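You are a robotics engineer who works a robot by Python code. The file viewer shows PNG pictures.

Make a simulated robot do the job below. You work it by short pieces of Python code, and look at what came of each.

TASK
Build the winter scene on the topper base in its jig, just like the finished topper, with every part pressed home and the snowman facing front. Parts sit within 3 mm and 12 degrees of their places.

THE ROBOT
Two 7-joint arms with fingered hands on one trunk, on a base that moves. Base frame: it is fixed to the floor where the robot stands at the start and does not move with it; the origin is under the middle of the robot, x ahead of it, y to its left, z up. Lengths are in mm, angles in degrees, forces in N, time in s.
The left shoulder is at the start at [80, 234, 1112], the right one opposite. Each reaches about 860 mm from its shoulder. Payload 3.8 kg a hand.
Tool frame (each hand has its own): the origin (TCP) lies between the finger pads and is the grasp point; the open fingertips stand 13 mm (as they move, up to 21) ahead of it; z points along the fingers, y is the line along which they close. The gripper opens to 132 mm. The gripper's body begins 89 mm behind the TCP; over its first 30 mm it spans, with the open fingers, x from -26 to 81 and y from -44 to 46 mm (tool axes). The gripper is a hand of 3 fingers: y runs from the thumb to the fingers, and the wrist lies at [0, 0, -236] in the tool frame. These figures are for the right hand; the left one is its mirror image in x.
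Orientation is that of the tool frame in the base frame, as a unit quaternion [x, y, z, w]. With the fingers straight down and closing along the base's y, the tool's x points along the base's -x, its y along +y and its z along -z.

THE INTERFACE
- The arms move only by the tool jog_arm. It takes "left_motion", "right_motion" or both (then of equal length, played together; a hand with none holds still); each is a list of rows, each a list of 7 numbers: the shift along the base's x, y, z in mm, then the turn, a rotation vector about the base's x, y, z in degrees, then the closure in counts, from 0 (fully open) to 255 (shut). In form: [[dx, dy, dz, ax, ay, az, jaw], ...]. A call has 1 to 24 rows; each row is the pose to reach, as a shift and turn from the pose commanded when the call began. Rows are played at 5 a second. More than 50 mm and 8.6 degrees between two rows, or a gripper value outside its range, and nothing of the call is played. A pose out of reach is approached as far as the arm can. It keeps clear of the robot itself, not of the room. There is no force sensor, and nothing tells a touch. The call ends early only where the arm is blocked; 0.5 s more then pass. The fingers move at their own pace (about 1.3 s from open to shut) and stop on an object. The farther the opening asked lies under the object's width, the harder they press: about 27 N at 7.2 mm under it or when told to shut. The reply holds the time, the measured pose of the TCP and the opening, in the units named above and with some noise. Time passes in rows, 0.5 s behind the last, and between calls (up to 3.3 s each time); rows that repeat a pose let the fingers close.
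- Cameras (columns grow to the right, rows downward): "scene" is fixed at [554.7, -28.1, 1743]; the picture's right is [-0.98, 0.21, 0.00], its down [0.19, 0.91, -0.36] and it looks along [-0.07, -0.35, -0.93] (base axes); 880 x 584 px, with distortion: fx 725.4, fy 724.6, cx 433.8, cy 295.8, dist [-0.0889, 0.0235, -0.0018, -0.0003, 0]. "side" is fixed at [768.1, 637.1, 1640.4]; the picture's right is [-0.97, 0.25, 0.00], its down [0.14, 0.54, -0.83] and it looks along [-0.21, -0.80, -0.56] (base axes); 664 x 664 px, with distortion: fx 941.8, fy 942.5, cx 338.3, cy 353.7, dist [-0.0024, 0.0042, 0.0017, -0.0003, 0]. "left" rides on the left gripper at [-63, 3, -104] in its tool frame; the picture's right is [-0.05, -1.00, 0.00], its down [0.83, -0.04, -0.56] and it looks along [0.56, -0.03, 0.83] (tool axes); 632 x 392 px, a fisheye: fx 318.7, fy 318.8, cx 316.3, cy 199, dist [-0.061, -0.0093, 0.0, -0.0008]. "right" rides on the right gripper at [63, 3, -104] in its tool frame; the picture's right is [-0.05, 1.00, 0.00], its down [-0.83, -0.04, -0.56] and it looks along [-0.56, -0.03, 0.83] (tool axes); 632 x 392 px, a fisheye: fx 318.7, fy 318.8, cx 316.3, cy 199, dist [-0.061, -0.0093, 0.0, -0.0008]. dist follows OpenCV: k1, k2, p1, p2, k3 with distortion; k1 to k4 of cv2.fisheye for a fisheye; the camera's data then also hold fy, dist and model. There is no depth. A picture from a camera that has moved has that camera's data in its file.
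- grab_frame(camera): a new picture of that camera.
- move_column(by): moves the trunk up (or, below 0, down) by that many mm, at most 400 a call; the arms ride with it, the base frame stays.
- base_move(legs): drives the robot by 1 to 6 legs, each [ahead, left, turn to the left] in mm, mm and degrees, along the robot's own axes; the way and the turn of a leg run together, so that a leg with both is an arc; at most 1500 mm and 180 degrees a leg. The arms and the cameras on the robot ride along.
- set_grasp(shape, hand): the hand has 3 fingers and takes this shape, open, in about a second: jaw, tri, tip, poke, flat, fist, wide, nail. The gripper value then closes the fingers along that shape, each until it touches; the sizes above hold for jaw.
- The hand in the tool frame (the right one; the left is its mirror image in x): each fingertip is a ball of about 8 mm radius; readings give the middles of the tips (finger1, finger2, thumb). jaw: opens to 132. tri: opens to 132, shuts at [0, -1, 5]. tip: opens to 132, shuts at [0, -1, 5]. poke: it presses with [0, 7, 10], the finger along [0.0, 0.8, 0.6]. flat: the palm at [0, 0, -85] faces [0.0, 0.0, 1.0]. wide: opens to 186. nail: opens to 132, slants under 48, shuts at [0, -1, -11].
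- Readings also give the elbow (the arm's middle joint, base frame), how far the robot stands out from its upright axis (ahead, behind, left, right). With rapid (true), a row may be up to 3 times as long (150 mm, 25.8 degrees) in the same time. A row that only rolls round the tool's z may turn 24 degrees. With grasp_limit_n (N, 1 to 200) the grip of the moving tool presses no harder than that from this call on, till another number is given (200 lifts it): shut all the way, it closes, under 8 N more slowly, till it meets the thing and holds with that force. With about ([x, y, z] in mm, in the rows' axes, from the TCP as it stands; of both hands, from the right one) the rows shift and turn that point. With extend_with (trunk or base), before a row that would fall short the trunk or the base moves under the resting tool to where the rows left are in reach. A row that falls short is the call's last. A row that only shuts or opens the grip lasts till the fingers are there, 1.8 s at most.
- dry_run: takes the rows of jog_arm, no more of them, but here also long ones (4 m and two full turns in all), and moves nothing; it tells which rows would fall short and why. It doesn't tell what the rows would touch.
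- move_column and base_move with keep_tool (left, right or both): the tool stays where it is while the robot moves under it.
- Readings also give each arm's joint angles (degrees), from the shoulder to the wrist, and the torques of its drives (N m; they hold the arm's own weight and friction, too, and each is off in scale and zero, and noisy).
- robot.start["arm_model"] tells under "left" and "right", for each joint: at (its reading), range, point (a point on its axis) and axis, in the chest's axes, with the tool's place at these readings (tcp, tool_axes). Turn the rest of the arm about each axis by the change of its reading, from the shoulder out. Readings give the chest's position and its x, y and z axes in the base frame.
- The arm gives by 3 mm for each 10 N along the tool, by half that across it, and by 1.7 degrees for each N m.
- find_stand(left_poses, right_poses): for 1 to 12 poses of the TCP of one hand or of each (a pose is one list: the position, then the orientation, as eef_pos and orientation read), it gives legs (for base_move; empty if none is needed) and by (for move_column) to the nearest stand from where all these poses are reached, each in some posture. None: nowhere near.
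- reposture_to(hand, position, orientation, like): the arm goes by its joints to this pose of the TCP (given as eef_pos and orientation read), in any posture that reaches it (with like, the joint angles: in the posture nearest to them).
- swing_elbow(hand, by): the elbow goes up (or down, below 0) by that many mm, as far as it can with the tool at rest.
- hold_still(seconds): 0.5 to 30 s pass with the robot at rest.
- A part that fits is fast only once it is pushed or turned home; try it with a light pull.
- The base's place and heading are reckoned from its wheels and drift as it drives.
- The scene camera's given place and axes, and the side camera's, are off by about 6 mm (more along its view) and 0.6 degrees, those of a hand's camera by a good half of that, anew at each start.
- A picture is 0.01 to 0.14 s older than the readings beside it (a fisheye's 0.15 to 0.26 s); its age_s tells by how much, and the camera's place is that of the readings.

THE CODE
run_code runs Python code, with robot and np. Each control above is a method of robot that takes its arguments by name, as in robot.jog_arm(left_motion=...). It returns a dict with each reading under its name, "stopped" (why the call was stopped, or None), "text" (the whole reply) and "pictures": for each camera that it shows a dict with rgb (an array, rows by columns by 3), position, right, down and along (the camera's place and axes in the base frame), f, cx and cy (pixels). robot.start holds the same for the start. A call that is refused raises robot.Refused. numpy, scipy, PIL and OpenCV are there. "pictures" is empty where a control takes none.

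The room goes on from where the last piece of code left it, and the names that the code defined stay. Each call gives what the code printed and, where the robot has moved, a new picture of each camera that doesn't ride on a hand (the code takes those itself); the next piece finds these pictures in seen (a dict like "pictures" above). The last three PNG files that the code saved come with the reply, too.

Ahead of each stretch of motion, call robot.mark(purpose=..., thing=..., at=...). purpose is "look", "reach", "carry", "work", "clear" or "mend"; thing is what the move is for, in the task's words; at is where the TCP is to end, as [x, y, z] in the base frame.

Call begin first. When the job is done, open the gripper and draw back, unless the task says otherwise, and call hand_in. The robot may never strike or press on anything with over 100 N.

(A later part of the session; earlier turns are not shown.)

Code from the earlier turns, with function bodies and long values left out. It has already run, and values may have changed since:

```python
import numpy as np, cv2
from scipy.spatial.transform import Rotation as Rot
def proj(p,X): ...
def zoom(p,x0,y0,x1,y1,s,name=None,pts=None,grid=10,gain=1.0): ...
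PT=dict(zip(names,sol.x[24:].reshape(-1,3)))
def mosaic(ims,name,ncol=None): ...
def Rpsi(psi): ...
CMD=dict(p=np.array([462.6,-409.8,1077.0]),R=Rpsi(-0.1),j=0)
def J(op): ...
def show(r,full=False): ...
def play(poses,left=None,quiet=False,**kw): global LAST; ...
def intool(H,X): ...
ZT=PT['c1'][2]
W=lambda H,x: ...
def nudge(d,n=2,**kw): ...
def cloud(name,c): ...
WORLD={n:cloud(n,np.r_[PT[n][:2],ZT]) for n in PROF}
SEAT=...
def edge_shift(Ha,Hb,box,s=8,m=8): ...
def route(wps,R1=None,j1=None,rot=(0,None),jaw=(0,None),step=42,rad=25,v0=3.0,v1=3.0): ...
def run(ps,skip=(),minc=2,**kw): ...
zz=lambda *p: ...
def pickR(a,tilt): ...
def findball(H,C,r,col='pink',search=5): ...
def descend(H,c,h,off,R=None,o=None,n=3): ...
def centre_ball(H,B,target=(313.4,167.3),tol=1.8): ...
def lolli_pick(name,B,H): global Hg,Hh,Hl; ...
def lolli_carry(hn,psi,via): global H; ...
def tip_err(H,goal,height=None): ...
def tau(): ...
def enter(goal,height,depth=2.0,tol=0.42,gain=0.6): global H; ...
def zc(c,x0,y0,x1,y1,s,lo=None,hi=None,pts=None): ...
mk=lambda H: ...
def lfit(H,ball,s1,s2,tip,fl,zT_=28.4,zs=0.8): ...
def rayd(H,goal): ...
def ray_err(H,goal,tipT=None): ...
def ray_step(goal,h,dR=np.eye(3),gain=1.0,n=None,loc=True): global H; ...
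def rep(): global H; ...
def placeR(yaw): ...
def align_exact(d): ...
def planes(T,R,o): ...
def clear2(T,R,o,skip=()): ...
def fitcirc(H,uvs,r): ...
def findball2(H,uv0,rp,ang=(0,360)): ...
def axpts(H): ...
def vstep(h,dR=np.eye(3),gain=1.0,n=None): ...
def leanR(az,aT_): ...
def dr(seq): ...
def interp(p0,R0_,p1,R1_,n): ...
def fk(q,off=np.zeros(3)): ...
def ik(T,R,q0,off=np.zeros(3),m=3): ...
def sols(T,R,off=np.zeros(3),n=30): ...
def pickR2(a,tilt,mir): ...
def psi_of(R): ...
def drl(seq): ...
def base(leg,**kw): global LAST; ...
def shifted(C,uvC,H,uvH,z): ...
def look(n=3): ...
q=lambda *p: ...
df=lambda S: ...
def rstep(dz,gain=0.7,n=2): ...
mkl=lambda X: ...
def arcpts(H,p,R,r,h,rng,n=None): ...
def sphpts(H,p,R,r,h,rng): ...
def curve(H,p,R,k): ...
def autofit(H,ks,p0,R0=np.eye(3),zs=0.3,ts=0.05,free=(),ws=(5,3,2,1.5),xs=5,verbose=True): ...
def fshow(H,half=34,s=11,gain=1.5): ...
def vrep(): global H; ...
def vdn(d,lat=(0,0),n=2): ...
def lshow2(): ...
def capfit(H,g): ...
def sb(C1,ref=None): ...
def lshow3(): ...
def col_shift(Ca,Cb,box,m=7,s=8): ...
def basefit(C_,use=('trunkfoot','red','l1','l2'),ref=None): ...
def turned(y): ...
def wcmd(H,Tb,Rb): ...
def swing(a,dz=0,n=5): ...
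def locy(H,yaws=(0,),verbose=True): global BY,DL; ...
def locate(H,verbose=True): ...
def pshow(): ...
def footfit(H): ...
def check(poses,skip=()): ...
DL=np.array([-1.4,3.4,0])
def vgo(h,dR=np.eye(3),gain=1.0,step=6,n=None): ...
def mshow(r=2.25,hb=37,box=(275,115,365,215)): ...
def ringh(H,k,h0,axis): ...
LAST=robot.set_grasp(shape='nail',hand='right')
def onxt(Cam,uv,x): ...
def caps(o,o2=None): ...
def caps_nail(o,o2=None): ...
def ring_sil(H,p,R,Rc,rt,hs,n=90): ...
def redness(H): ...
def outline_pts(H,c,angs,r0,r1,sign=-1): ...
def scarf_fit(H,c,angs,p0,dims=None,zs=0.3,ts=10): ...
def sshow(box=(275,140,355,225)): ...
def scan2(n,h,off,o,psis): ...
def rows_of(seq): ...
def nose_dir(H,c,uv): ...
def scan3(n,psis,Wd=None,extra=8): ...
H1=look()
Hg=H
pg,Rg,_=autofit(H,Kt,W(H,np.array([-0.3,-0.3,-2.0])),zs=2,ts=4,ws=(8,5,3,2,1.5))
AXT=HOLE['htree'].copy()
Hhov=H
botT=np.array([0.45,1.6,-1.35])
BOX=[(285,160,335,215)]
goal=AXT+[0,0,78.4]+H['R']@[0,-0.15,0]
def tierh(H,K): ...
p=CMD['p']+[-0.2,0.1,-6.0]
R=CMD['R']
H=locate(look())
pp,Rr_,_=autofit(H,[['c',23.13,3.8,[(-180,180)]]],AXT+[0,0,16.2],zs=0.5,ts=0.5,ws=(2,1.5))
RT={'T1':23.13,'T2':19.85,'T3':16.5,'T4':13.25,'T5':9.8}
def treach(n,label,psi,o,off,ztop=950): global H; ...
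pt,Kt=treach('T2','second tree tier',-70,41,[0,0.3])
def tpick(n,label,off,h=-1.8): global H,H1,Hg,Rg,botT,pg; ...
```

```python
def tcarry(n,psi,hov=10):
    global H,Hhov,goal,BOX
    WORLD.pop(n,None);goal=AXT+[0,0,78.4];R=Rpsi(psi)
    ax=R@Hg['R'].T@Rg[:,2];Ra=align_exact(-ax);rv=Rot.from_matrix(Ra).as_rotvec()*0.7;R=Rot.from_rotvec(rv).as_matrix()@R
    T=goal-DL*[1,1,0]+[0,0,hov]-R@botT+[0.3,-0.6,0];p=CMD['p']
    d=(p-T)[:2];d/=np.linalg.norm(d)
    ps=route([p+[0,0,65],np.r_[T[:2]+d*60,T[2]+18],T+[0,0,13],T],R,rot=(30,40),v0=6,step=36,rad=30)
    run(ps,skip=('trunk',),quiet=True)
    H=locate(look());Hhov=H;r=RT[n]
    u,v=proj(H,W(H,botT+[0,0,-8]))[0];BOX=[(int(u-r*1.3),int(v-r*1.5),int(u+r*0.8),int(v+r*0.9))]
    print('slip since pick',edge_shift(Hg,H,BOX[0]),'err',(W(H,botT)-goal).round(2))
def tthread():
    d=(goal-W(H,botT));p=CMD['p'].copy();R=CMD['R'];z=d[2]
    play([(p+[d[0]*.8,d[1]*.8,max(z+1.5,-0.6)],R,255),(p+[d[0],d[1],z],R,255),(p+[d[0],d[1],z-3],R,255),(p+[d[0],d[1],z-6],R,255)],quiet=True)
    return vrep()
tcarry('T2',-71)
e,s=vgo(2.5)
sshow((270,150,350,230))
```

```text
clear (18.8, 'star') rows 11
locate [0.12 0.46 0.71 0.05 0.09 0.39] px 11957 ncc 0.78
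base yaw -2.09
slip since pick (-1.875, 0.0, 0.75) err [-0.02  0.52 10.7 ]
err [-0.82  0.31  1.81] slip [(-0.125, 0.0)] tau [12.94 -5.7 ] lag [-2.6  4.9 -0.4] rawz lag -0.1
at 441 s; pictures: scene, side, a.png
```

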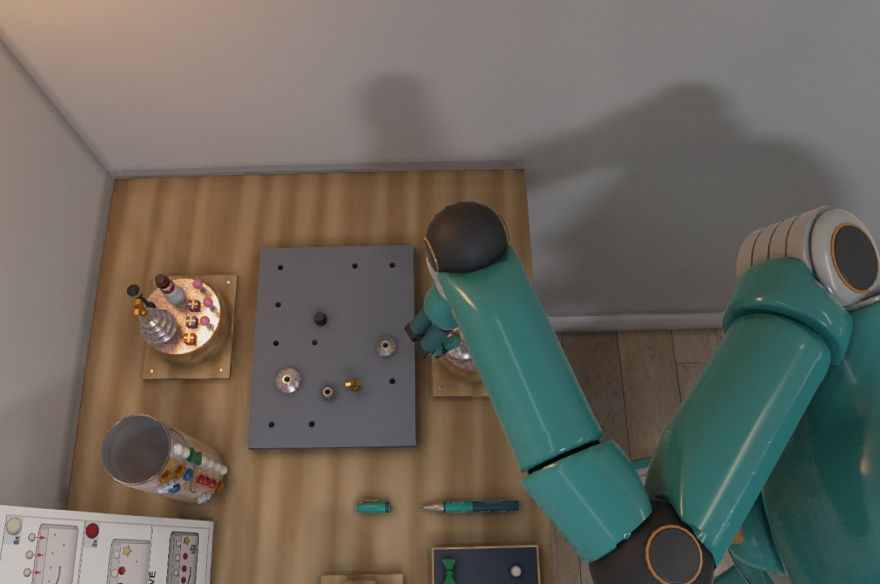

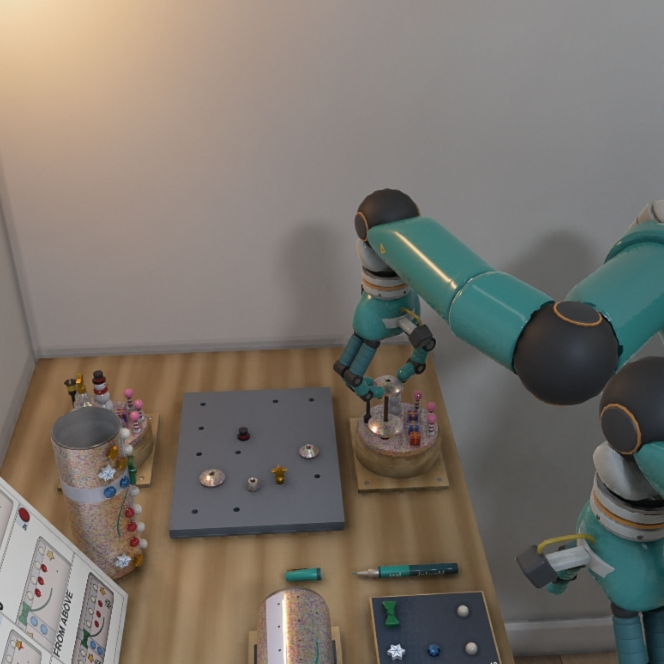

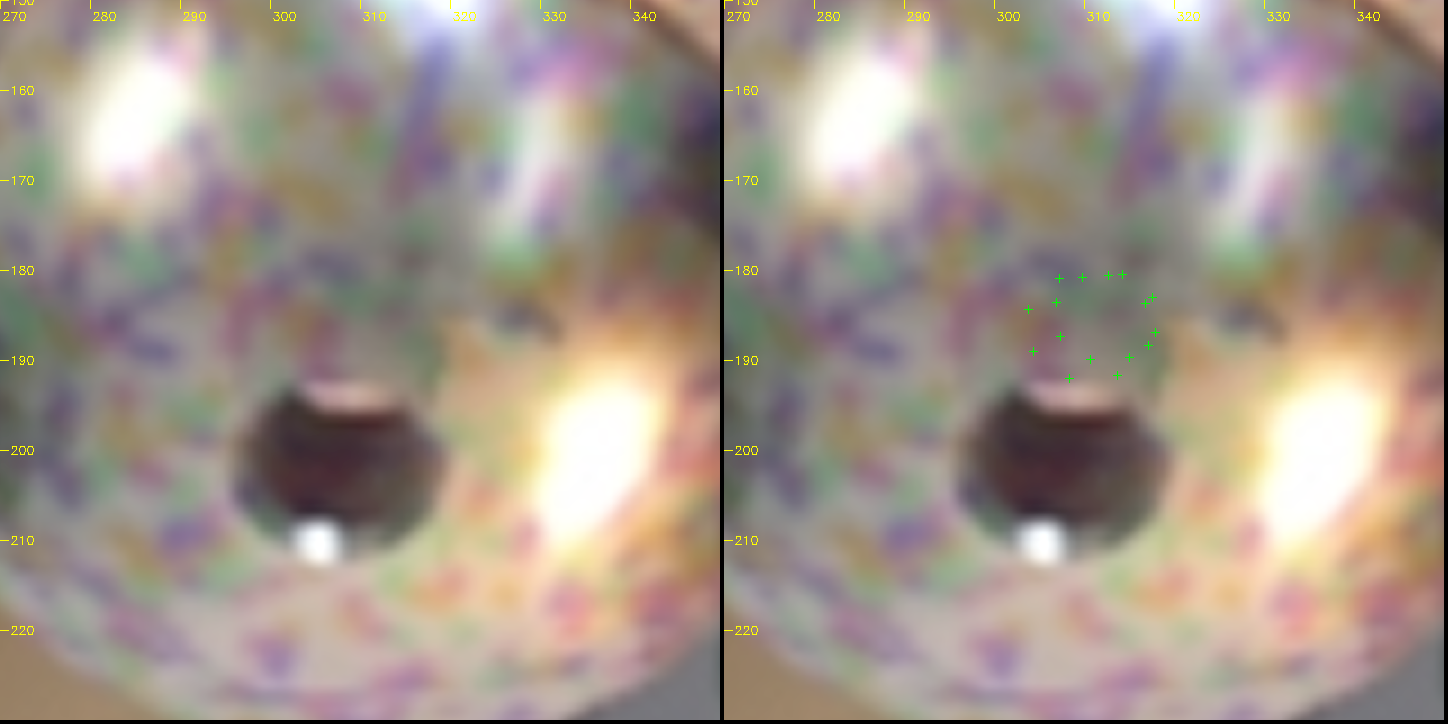

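```python
botT=botT+[0,-0.72,0];print(W(H,botT)-goal)
e,s=tthread()
if s<1.1 and e[2]<-4:
    e,s=vgo(-26,gain=0.8,step=8)
    if s<1.6: e,s=vgo(-47,gain=0.9,step=8)
mosaic([zoom(H,200,100,430,300,4,gain=1.2)],'a.png')
```

```text
[-1.4881415   0.0517815   1.82397513]
err [ 0.83 -0.06 -5.21] slip [(-0.875, -0.125)] tau [13.36 -5.3 ] lag [-1.7  4.8  0.4] rawz lag 0.2
err [ -0.06   0.24 -26.05] slip [(-0.875, -0.125)] tau [13.95 -5.89] lag [-2.   5.1  0.2] rawz lag 0.6
err [  0.92  -0.87 -45.89] slip [(-1.0, -0.125)] tau [14.38 -5.55] lag [-1.   4.2  1.6] rawz lag -0.1
at 444 s; pictures: scene, side, a.png
```

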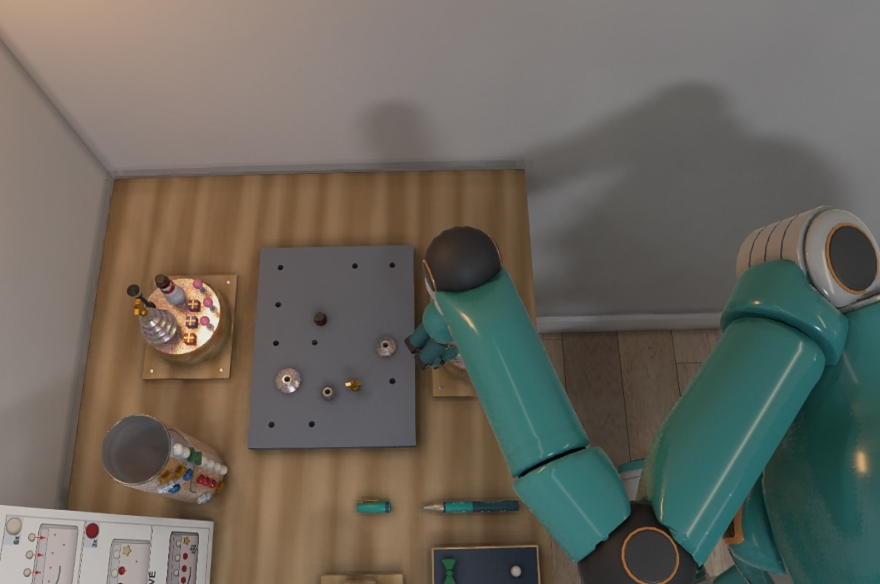

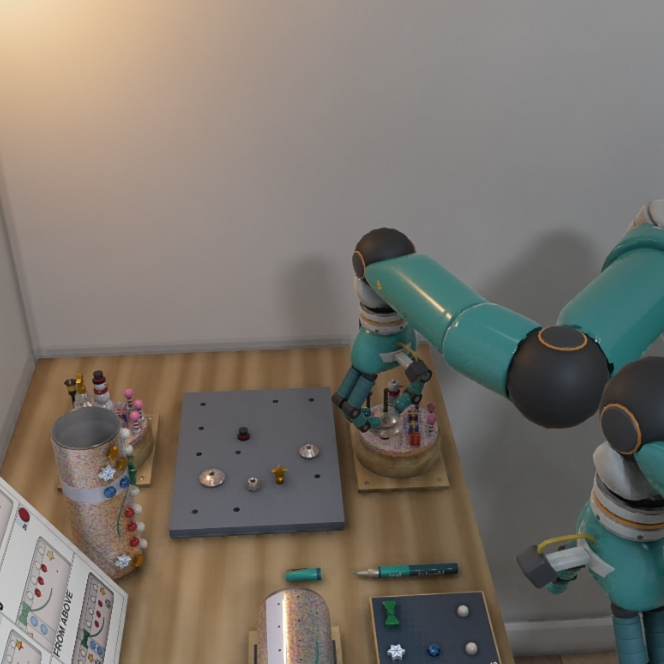

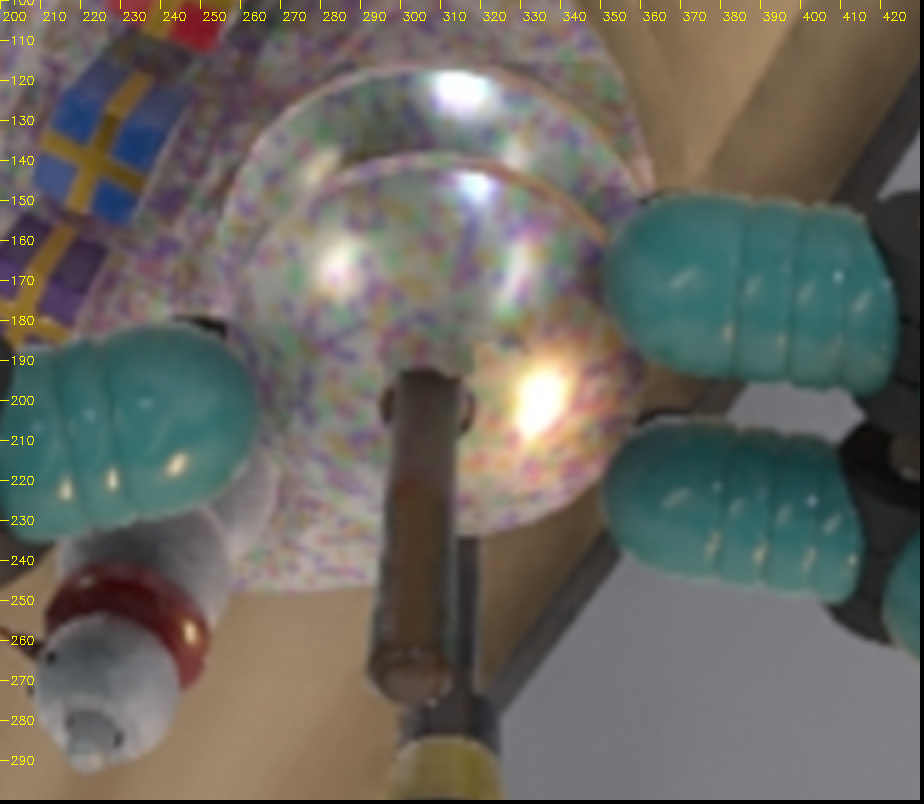

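```python
Hd4=H
robot.mark(purpose="work",thing="second tree tier",at=(CMD['p']-[0,0,6]).round(1).tolist())
nudge([-0.4,0.4,-7],3,quiet=True);e,s=vrep();print('bottom',78.4+e[2])
```

```text
err [ -0.2   -0.58 -52.23] slip [(-3.0, -2.875)] tau [11.58 -4.01] lag [-1.7  4.   2.2] rawz lag 3.1
bottom 26.16816640298194
at 445 s; pictures: scene, side
```

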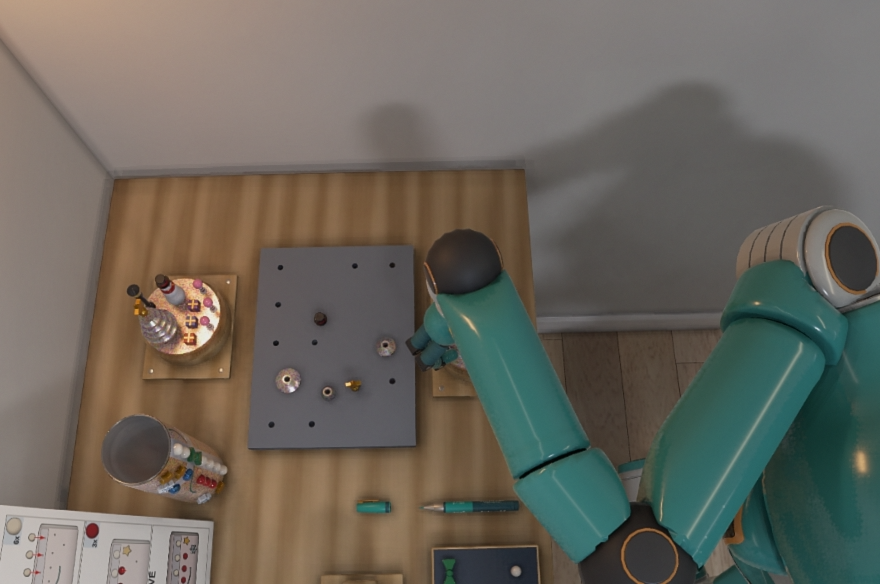

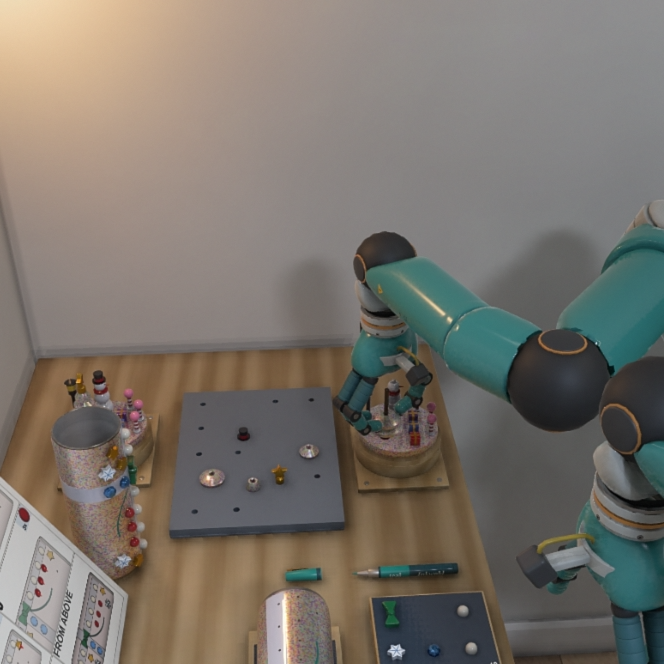

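```python
Hp=H
def trelease(label,o,unload=2.5):
    global H
    p=CMD['p']+[0,0,unload];R=CMD['R']
    robot.mark(purpose="clear",thing=label,at=(np.r_[p[:2],950]).round(1).tolist())
    play([(p,R,255),(p,R,J(o)),(p+[0,0,2],R,J(o)),(p+[0,0,7],R,J(o)),(p+[0,0,18],R,J(o))],quiet=True)
    H=locate(look())
trelease('second tree tier',42)
pp,Rr_,_=autofit(H,[['c',20.12,3.8,[(-180,180)]]],AXT+[0,0,27.4],zs=0.5,ts=1,ws=(2,1.5));print(pp-AXT)
mosaic([zoom(Hp,240,110,380,250,6,gain=1.1),fshow(H,70,6,1.1)[1]],'a.png')
```

```text
locate [-0.24 -0.22 -1.56  0.22 -0.02  0.36] px 10585 ncc 0.8
base yaw -2.06
base [ 463.51 -277.51  875.  ] axis [-0.022 -0.01   1.   ] rms 0.95  tool [-0.8  -0.29 14.77]
[ 0.30034272  0.22518095 26.94652929]
at 447 s; pictures: scene, side, a.png
```

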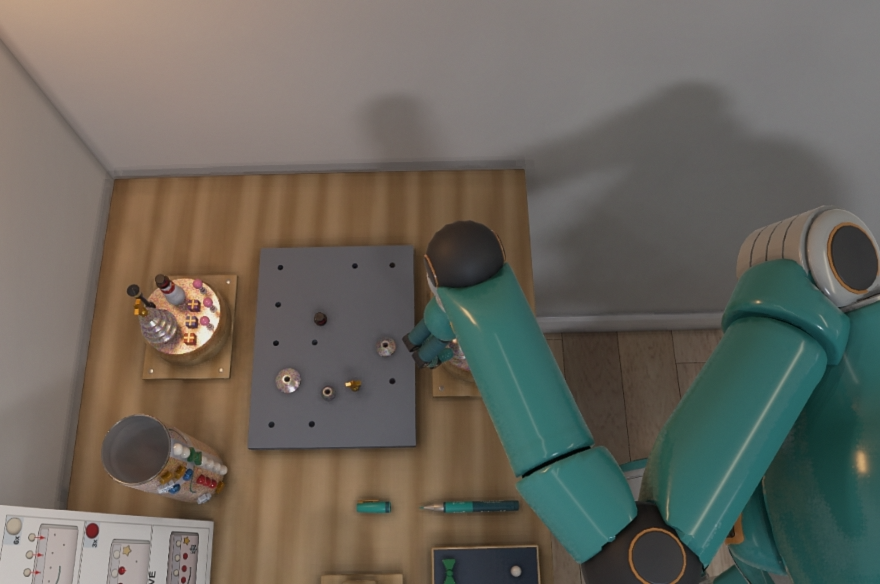

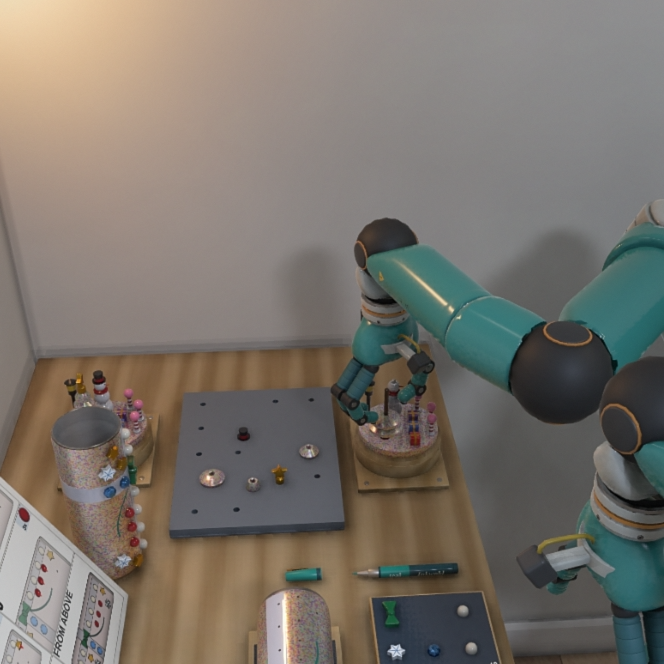

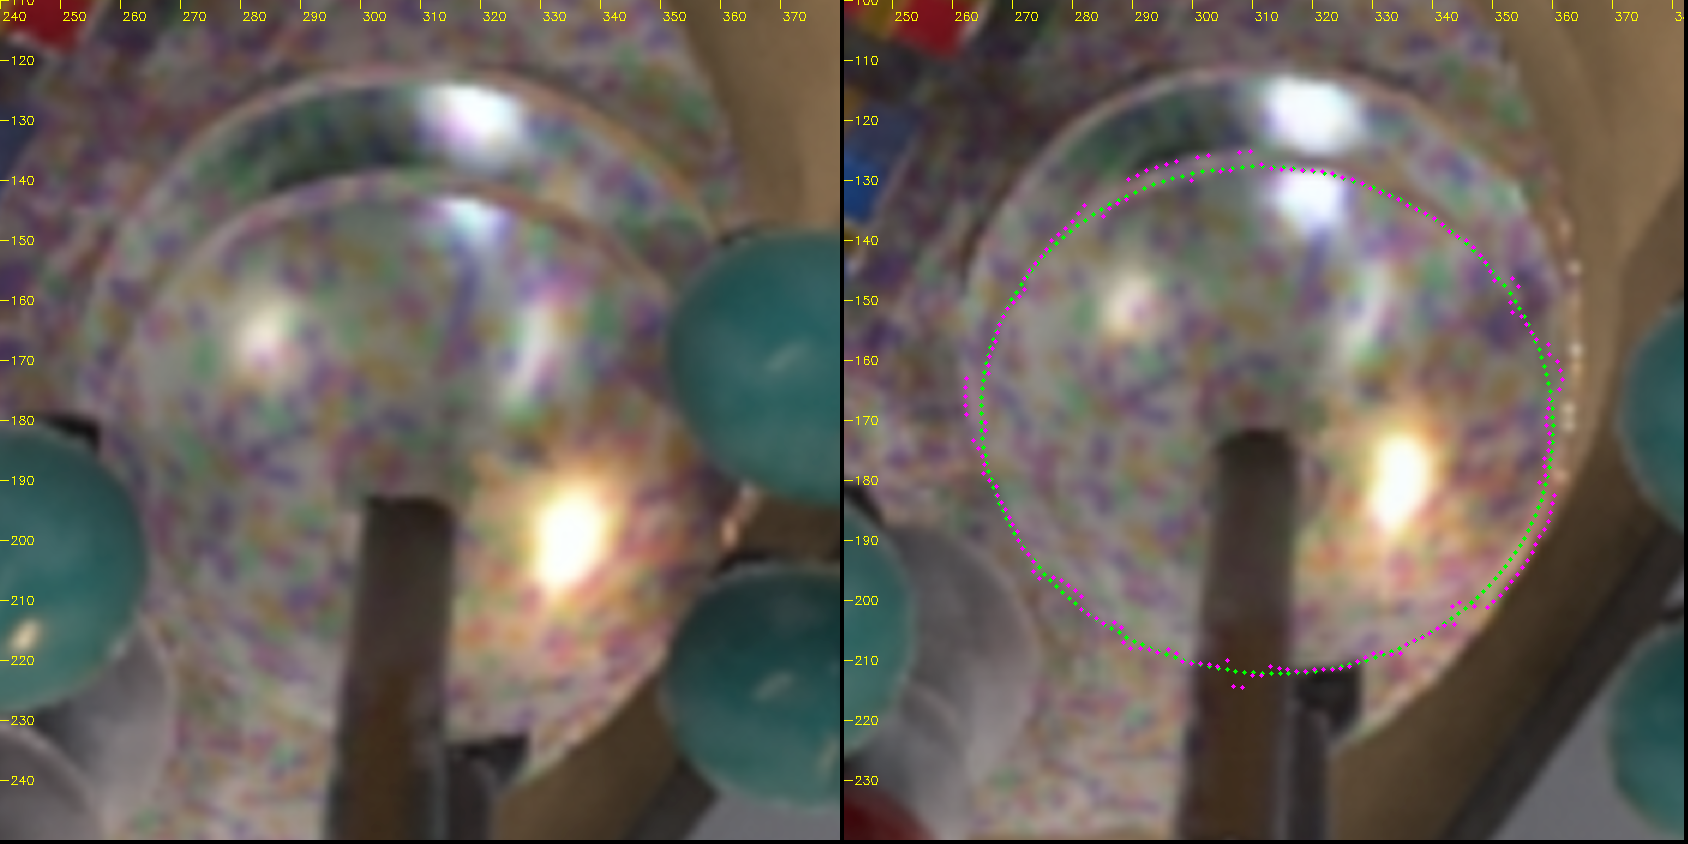

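```python
WORLD['T2']=cloud('T2',AXT+[0,0,27.2]);RT['T3']=16.7
pt,Kt=treach('T3','third tree tier',-70,34,[0,0.8])
```

```text
clear (17.1, 'trunk') rows 13
t 449.9 stop None pos [696.4, -280.8, 837.2] err [1.8 9.  0.6] rot [-0.02  0.57  0.04] open 34.2
   tips [[11.6, 25.2, -10.6], [-11.3, 24.9, -11.3], [0.2, -26.6, -12.2]] elbow [460.2, -99.5, 1102.8] q [118.3, 1.3, 111.5, 66.5, 88.5, 84.8, 117.2] tau [20.13, 3.43, -5.37, 1.49, 0.18, -0.14, -0.15]
base [ 696.11 -290.55  814.6 ] axis [0. 0. 1.] rms 0.45 [(np.float64(16.82), 3.8), (np.float64(3.74), np.float64(10.9))] tool [-0.4   0.85 23.36]
at 450 s; pictures: scene, side, a.png
```

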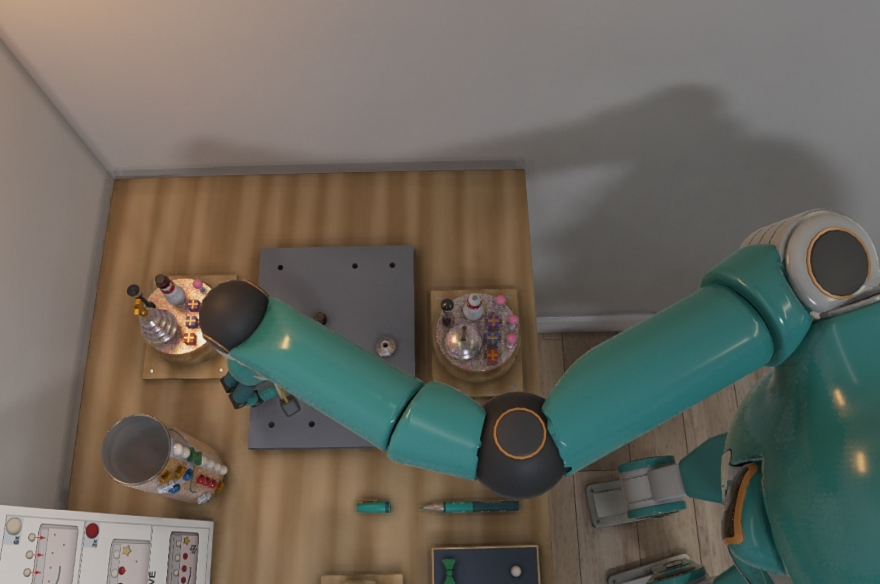

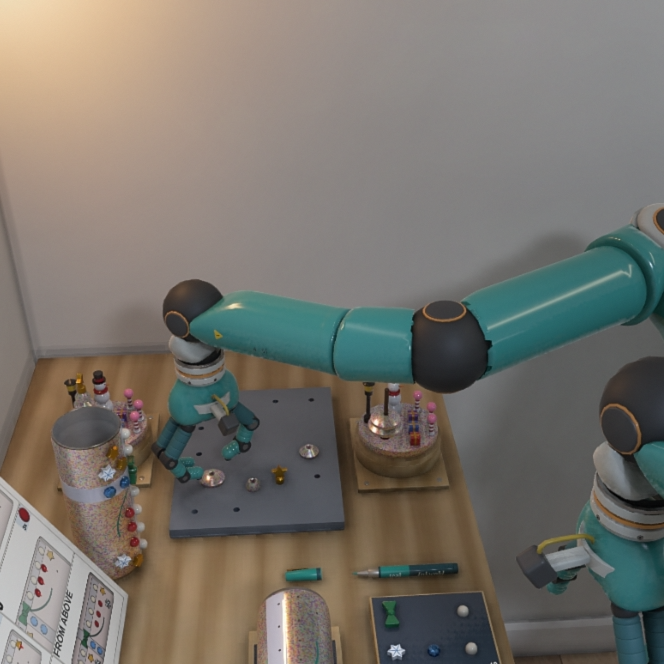

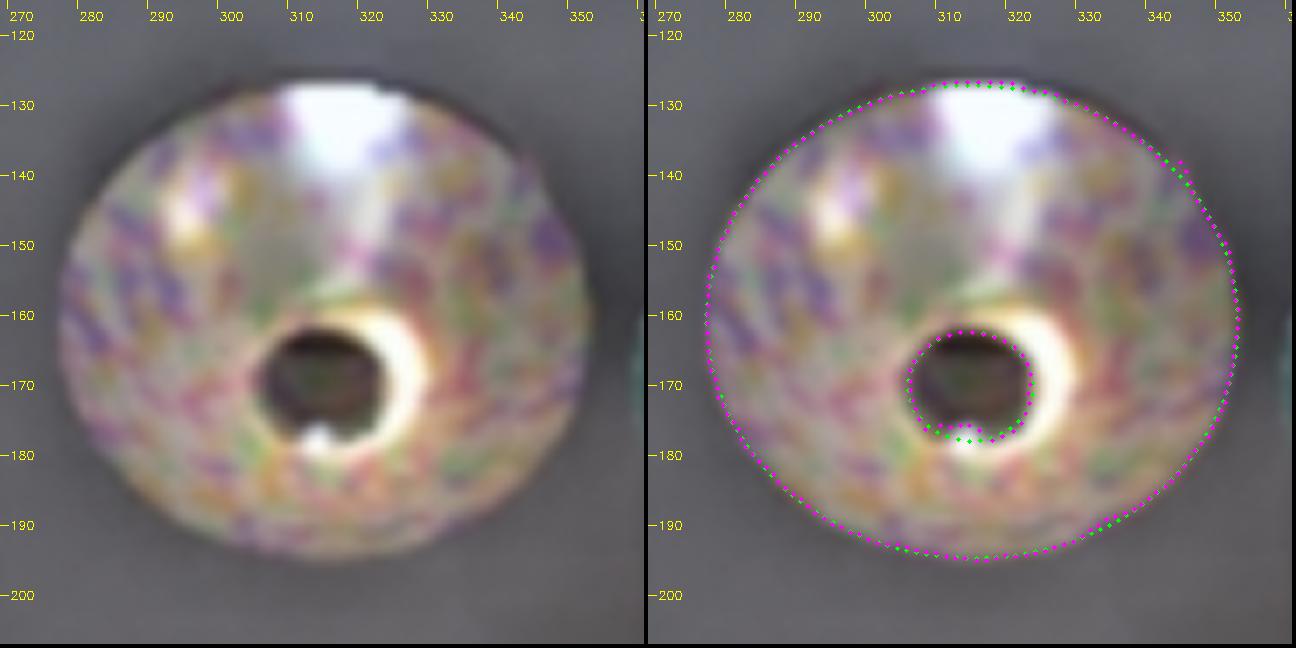

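```python
Kh=tpick('T3','third tree tier',[0,0.5])
```

```text
t 451.5 stop None pos [696.0, -280.1, 814.2] err [1.  9.9 1.4] rot [-0.15  0.39  0.2 ] open 34.2
   tips [[11.6, 25.2, -10.6], [-11.3, 24.9, -11.3], [0.2, -26.6, -12.2]] elbow [461.3, -102.7, 1087.1] q [116.1, 1.0, 112.2, 65.7, 89.8, 82.8, 117.5] tau [18.61, 3.42, -5.3, 1.3, 0.07, -0.09, -0.12]
base [ 695.46 -289.64  814.67] axis [-0.  0.  1.] rms 0.61  tool [-0.18  0.39 -1.03]
t 452.6 stop None pos [695.6, -280.1, 814.4] err [0.6 9.9 1.6] rot [-0.08  0.48  0.2 ] open 25.2
   tips [[12.1, 19.5, -10.6], [-12.1, 18.6, -11.1], [-0.1, -21.6, -11.8]] elbow [458.3, -100.9, 1088.7] q [116.1, 1.0, 112.2, 65.8, 89.8, 82.8, 117.5] tau [18.7, 4.15, -4.95, 1.19, 0.0, 0.04, -0.06]
t 453.5 stop None pos [696.6, -279.2, 832.0] err [ 1.6 10.8  0.2] rot [-0.15  0.39  0.2 ] open 23.7
   tips [[11.7, 18.9, -10.5], [-12.1, 18.6, -11.1], [0.1, -23.2, -11.6]] elbow [459.9, -100.8, 1097.2] q [117.7, 1.1, 111.5, 66.5, 89.0, 84.4, 117.2] tau [18.67, 4.89, -5.81, 1.3, -0.06, 0.02, 0.0]
base [ 694.91 -290.15  831.58] axis [-0.057  0.016  0.998] rms 0.75  tool [-0.75 -0.65  0.36]
at 454 s; pictures: scene, side, a.png
```

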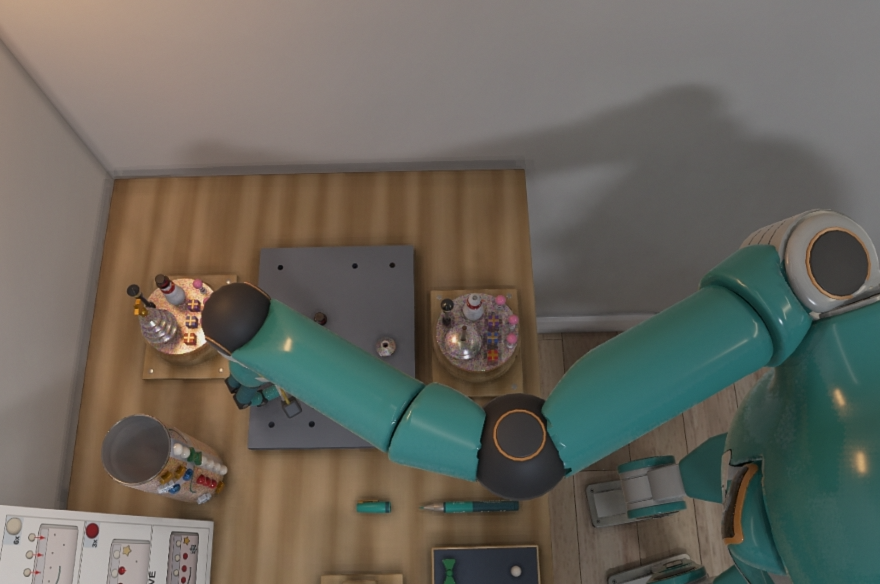

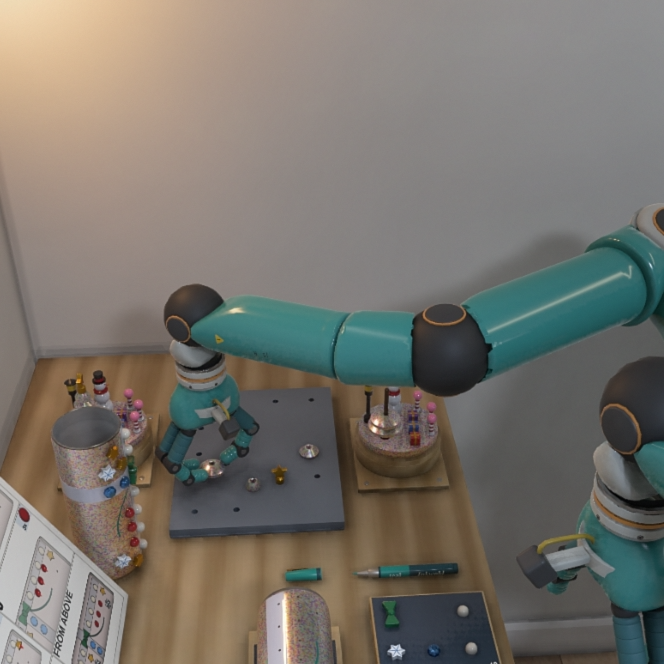

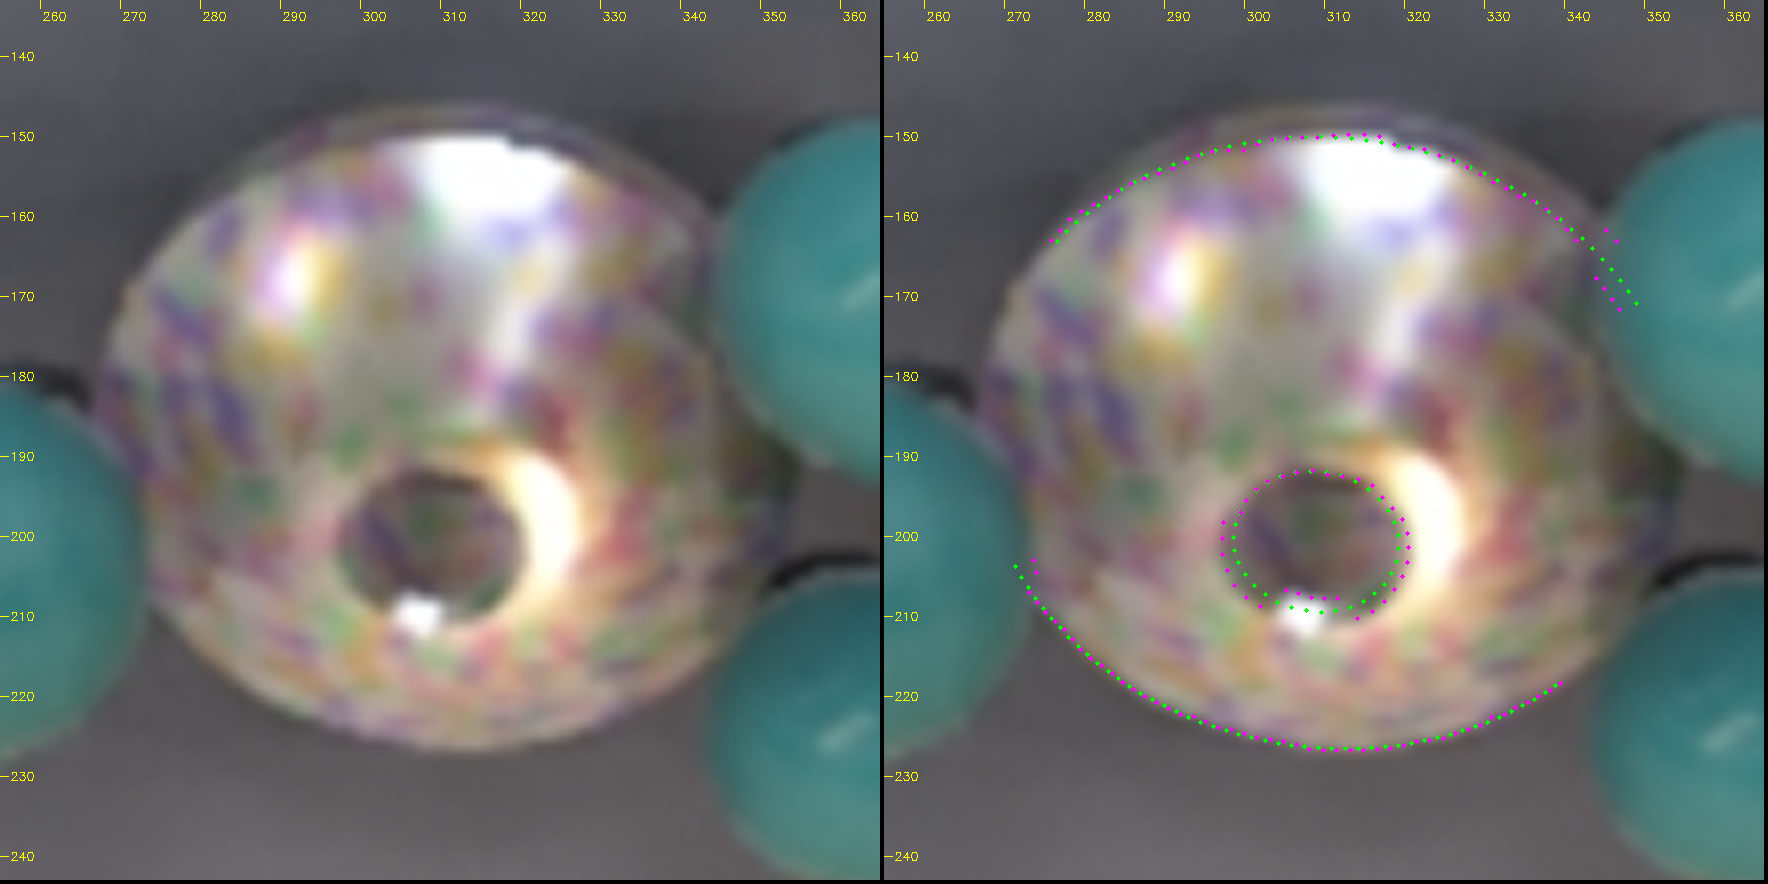

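```python
Kh=[['c',16.82,3.8,[(-55,40),(140,230)],(-1,-1,-1)],['c',4.08,11.1,[(-150,150)],(1,1,1)]]
pg,Rg,_=autofit(Hg,Kh,pg,Rg,zs=1,ts=4,ws=(3,2,1.5));botT=intool(Hg,pg)[0]
tcarry('T3',-72)
ph,Rh,_=autofit(H,Kh,W(H,botT),H['R']@Hg['R'].T@Rg,zs=0.7,ts=3,ws=(3,2,1.5))
mosaic(fshow(H,55,8,1.1),'a.png')
```

```text
base [ 694.8  -289.59  832.47] axis [-0.055 -0.002  0.998] rms 0.49  tool [-0.2  -0.56 -0.53]
clear (31.1, 'lhead') rows 13
locate [-1.63 -0.24  0.26  0.04  0.01  0.37] px 12065 ncc 0.78
base yaw -2.07
slip since pick (0.125, 0.125, 0.73) err [-0.37  0.54 11.25]
base [ 463.1  -277.08  938.02] axis [-0.029 -0.011  1.   ] rms 0.8  tool [-0.17 -0.29 -0.86]
at 457 s; pictures: scene, side, a.png
```

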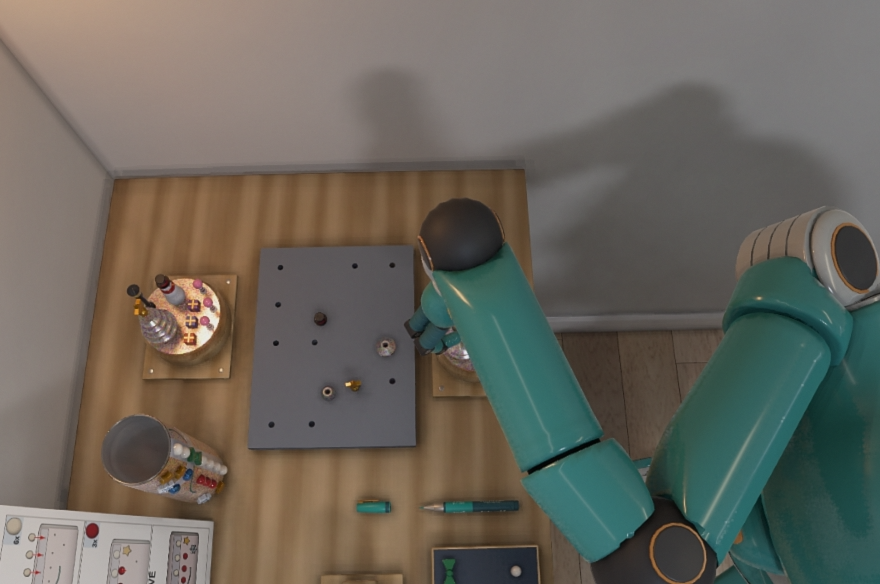

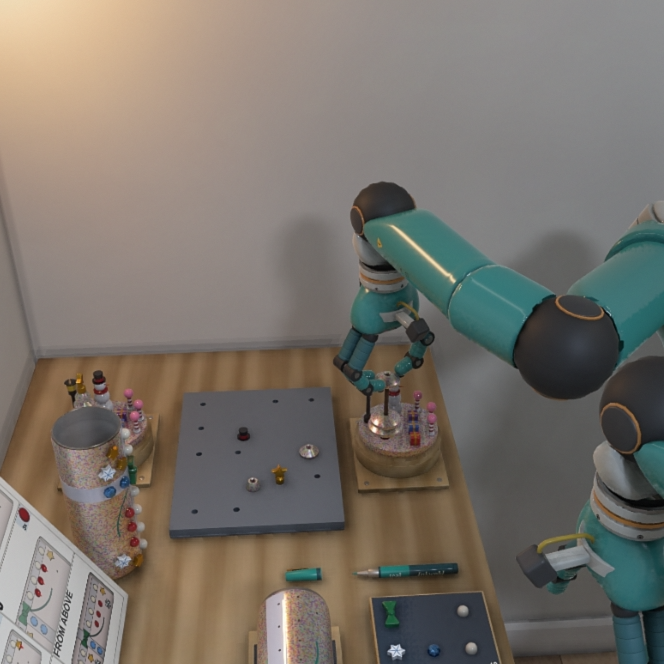

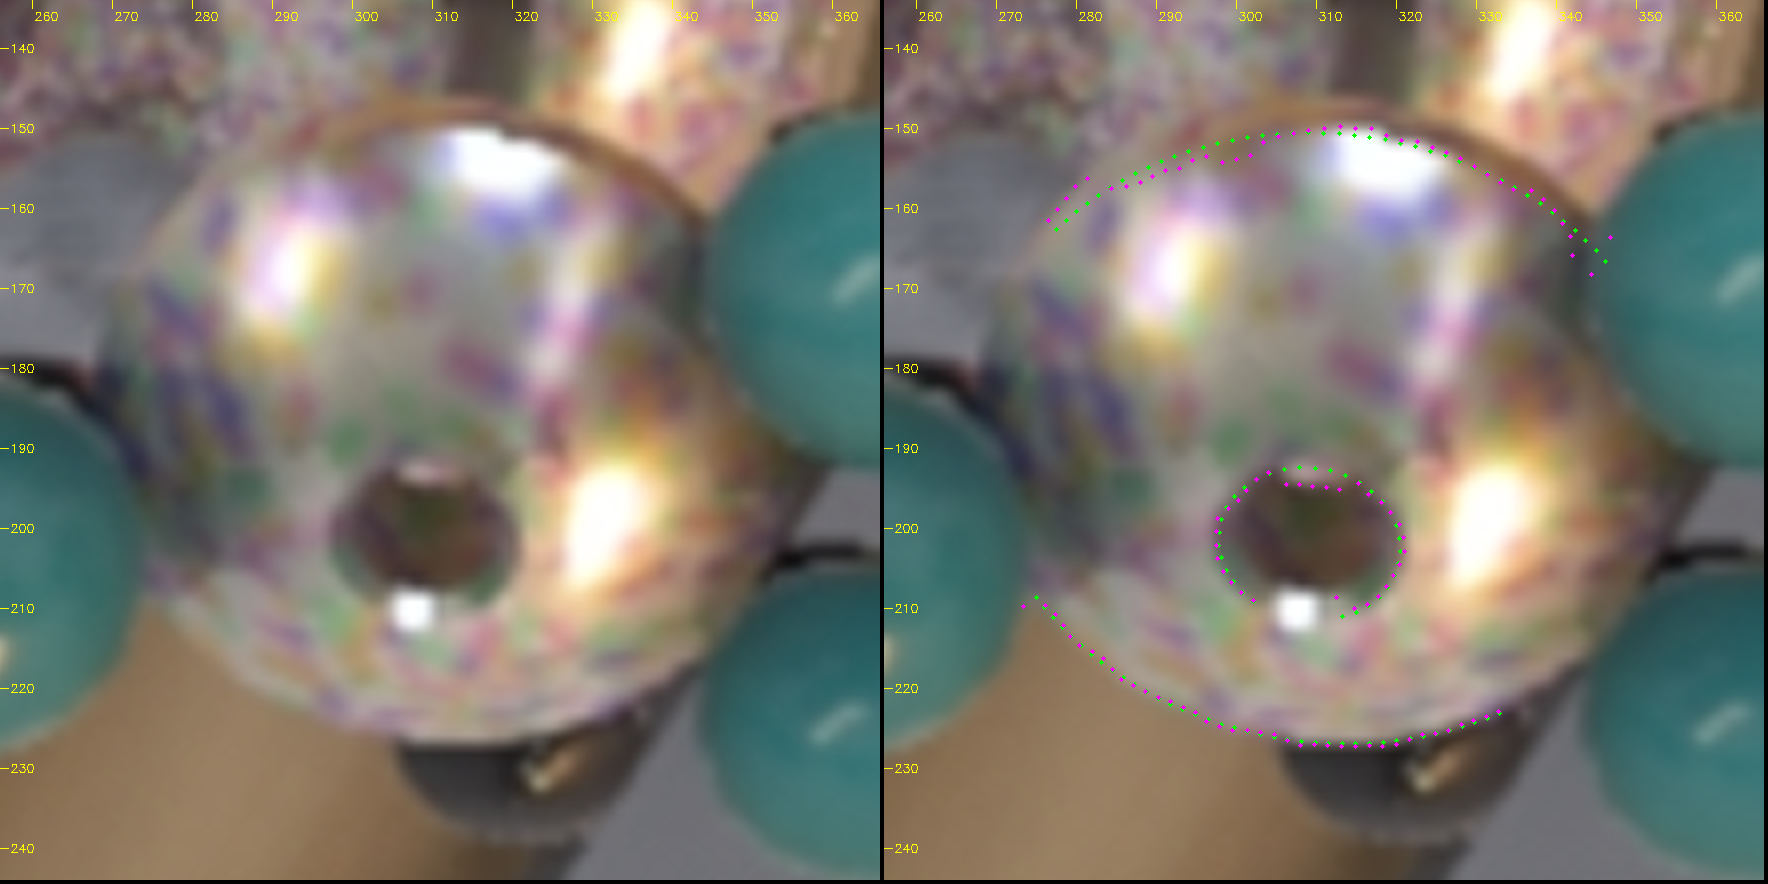

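```python
botT=np.array([-0.15,-0.5,-0.65]);BOX=[(280,158,322,190)]
e,s=vgo(2.5,Rot.from_euler('y',0.8,degrees=True).as_matrix())
e,s=tthread()
if s<1.1 and e[2]<-4:
    e,s=vgo(-21,gain=0.8,step=8)
    if s<1.6: e,s=vgo(-36,gain=0.9,step=8)
mosaic([zoom(H,200,100,430,300,4,gain=1.2)],'a.png')
```

```text
err [0.42 0.04 3.24] slip [(0.0, 0.0)] tau [13.92 -5.85] lag [-1.7  4.6  1.8] rawz lag -0.5
err [ 0.1   0.17 -5.68] slip [(0.125, 0.0)] tau [13.73 -5.83] lag [-1.6  4.8  2.2] rawz lag 0.8
err [ -0.34  -0.76 -21.74] slip [(0.125, 0.0)] tau [13.46 -5.61] lag [-1.9  4.   0.6] rawz lag 0.4
err [  0.73  -0.08 -35.23] slip [(0.0, 0.0)] tau [13.2  -5.79] lag [-1.2  4.   1.3] rawz lag 1.3
at 460 s; pictures: scene, side, a.png
```

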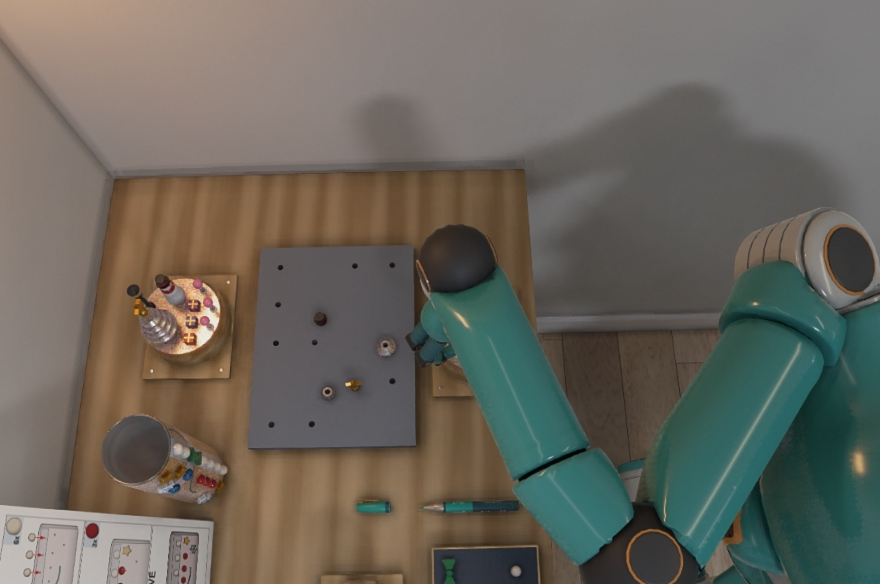

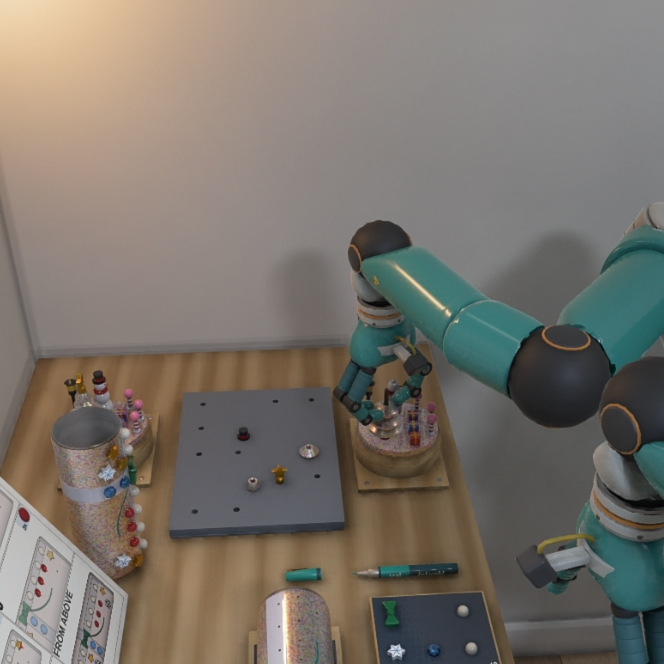

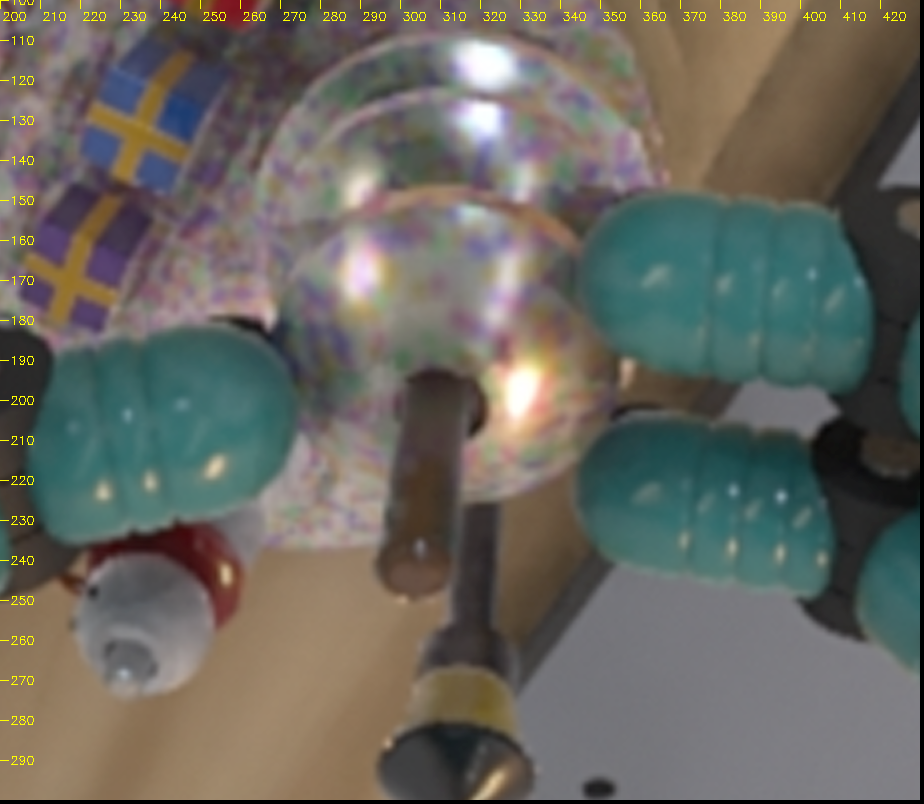

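```python
Hd5=H
robot.mark(purpose="work",thing="third tree tier",at=(CMD['p']-[0,0,6]).round(1).tolist())
nudge([-0.5,0.0,-7],3,quiet=True);e,s=vrep();print('bottom',78.4+e[2]);Hp=H
if H['Tr'][2]-CMD['p'][2]>1.8 or tau()[1]>-5:
    trelease('third tree tier',35)
    pp,Rr_,_=autofit(H,[['c',16.82,3.8,[(-180,180)]]],AXT+[0,0,38.4],zs=0.5,ts=1,ws=(2,1.5));print(pp-AXT)
    mosaic([zoom(Hp,240,110,380,250,6,gain=1.1),fshow(H,70,6,1.1)[1]],'a.png')
```

```text
err [ -0.35  -0.07 -41.53] slip [(1.0, 0.875)] tau [12.56 -5.13] lag [-1.7  4.   2. ] rawz lag 2.2
bottom 36.86684033236591
locate [-0.03 -1.35 -2.5   0.16 -0.03  0.05] px 11001 ncc 0.79
base yaw -1.75
base [ 462.9  -277.66  885.86] axis [-0.002 -0.012  1.   ] rms 0.84  tool [ 0.33  0.09 15.43]
[-0.30591492  0.07335861 37.80195094]
at 464 s; pictures: scene, side, a.png
```

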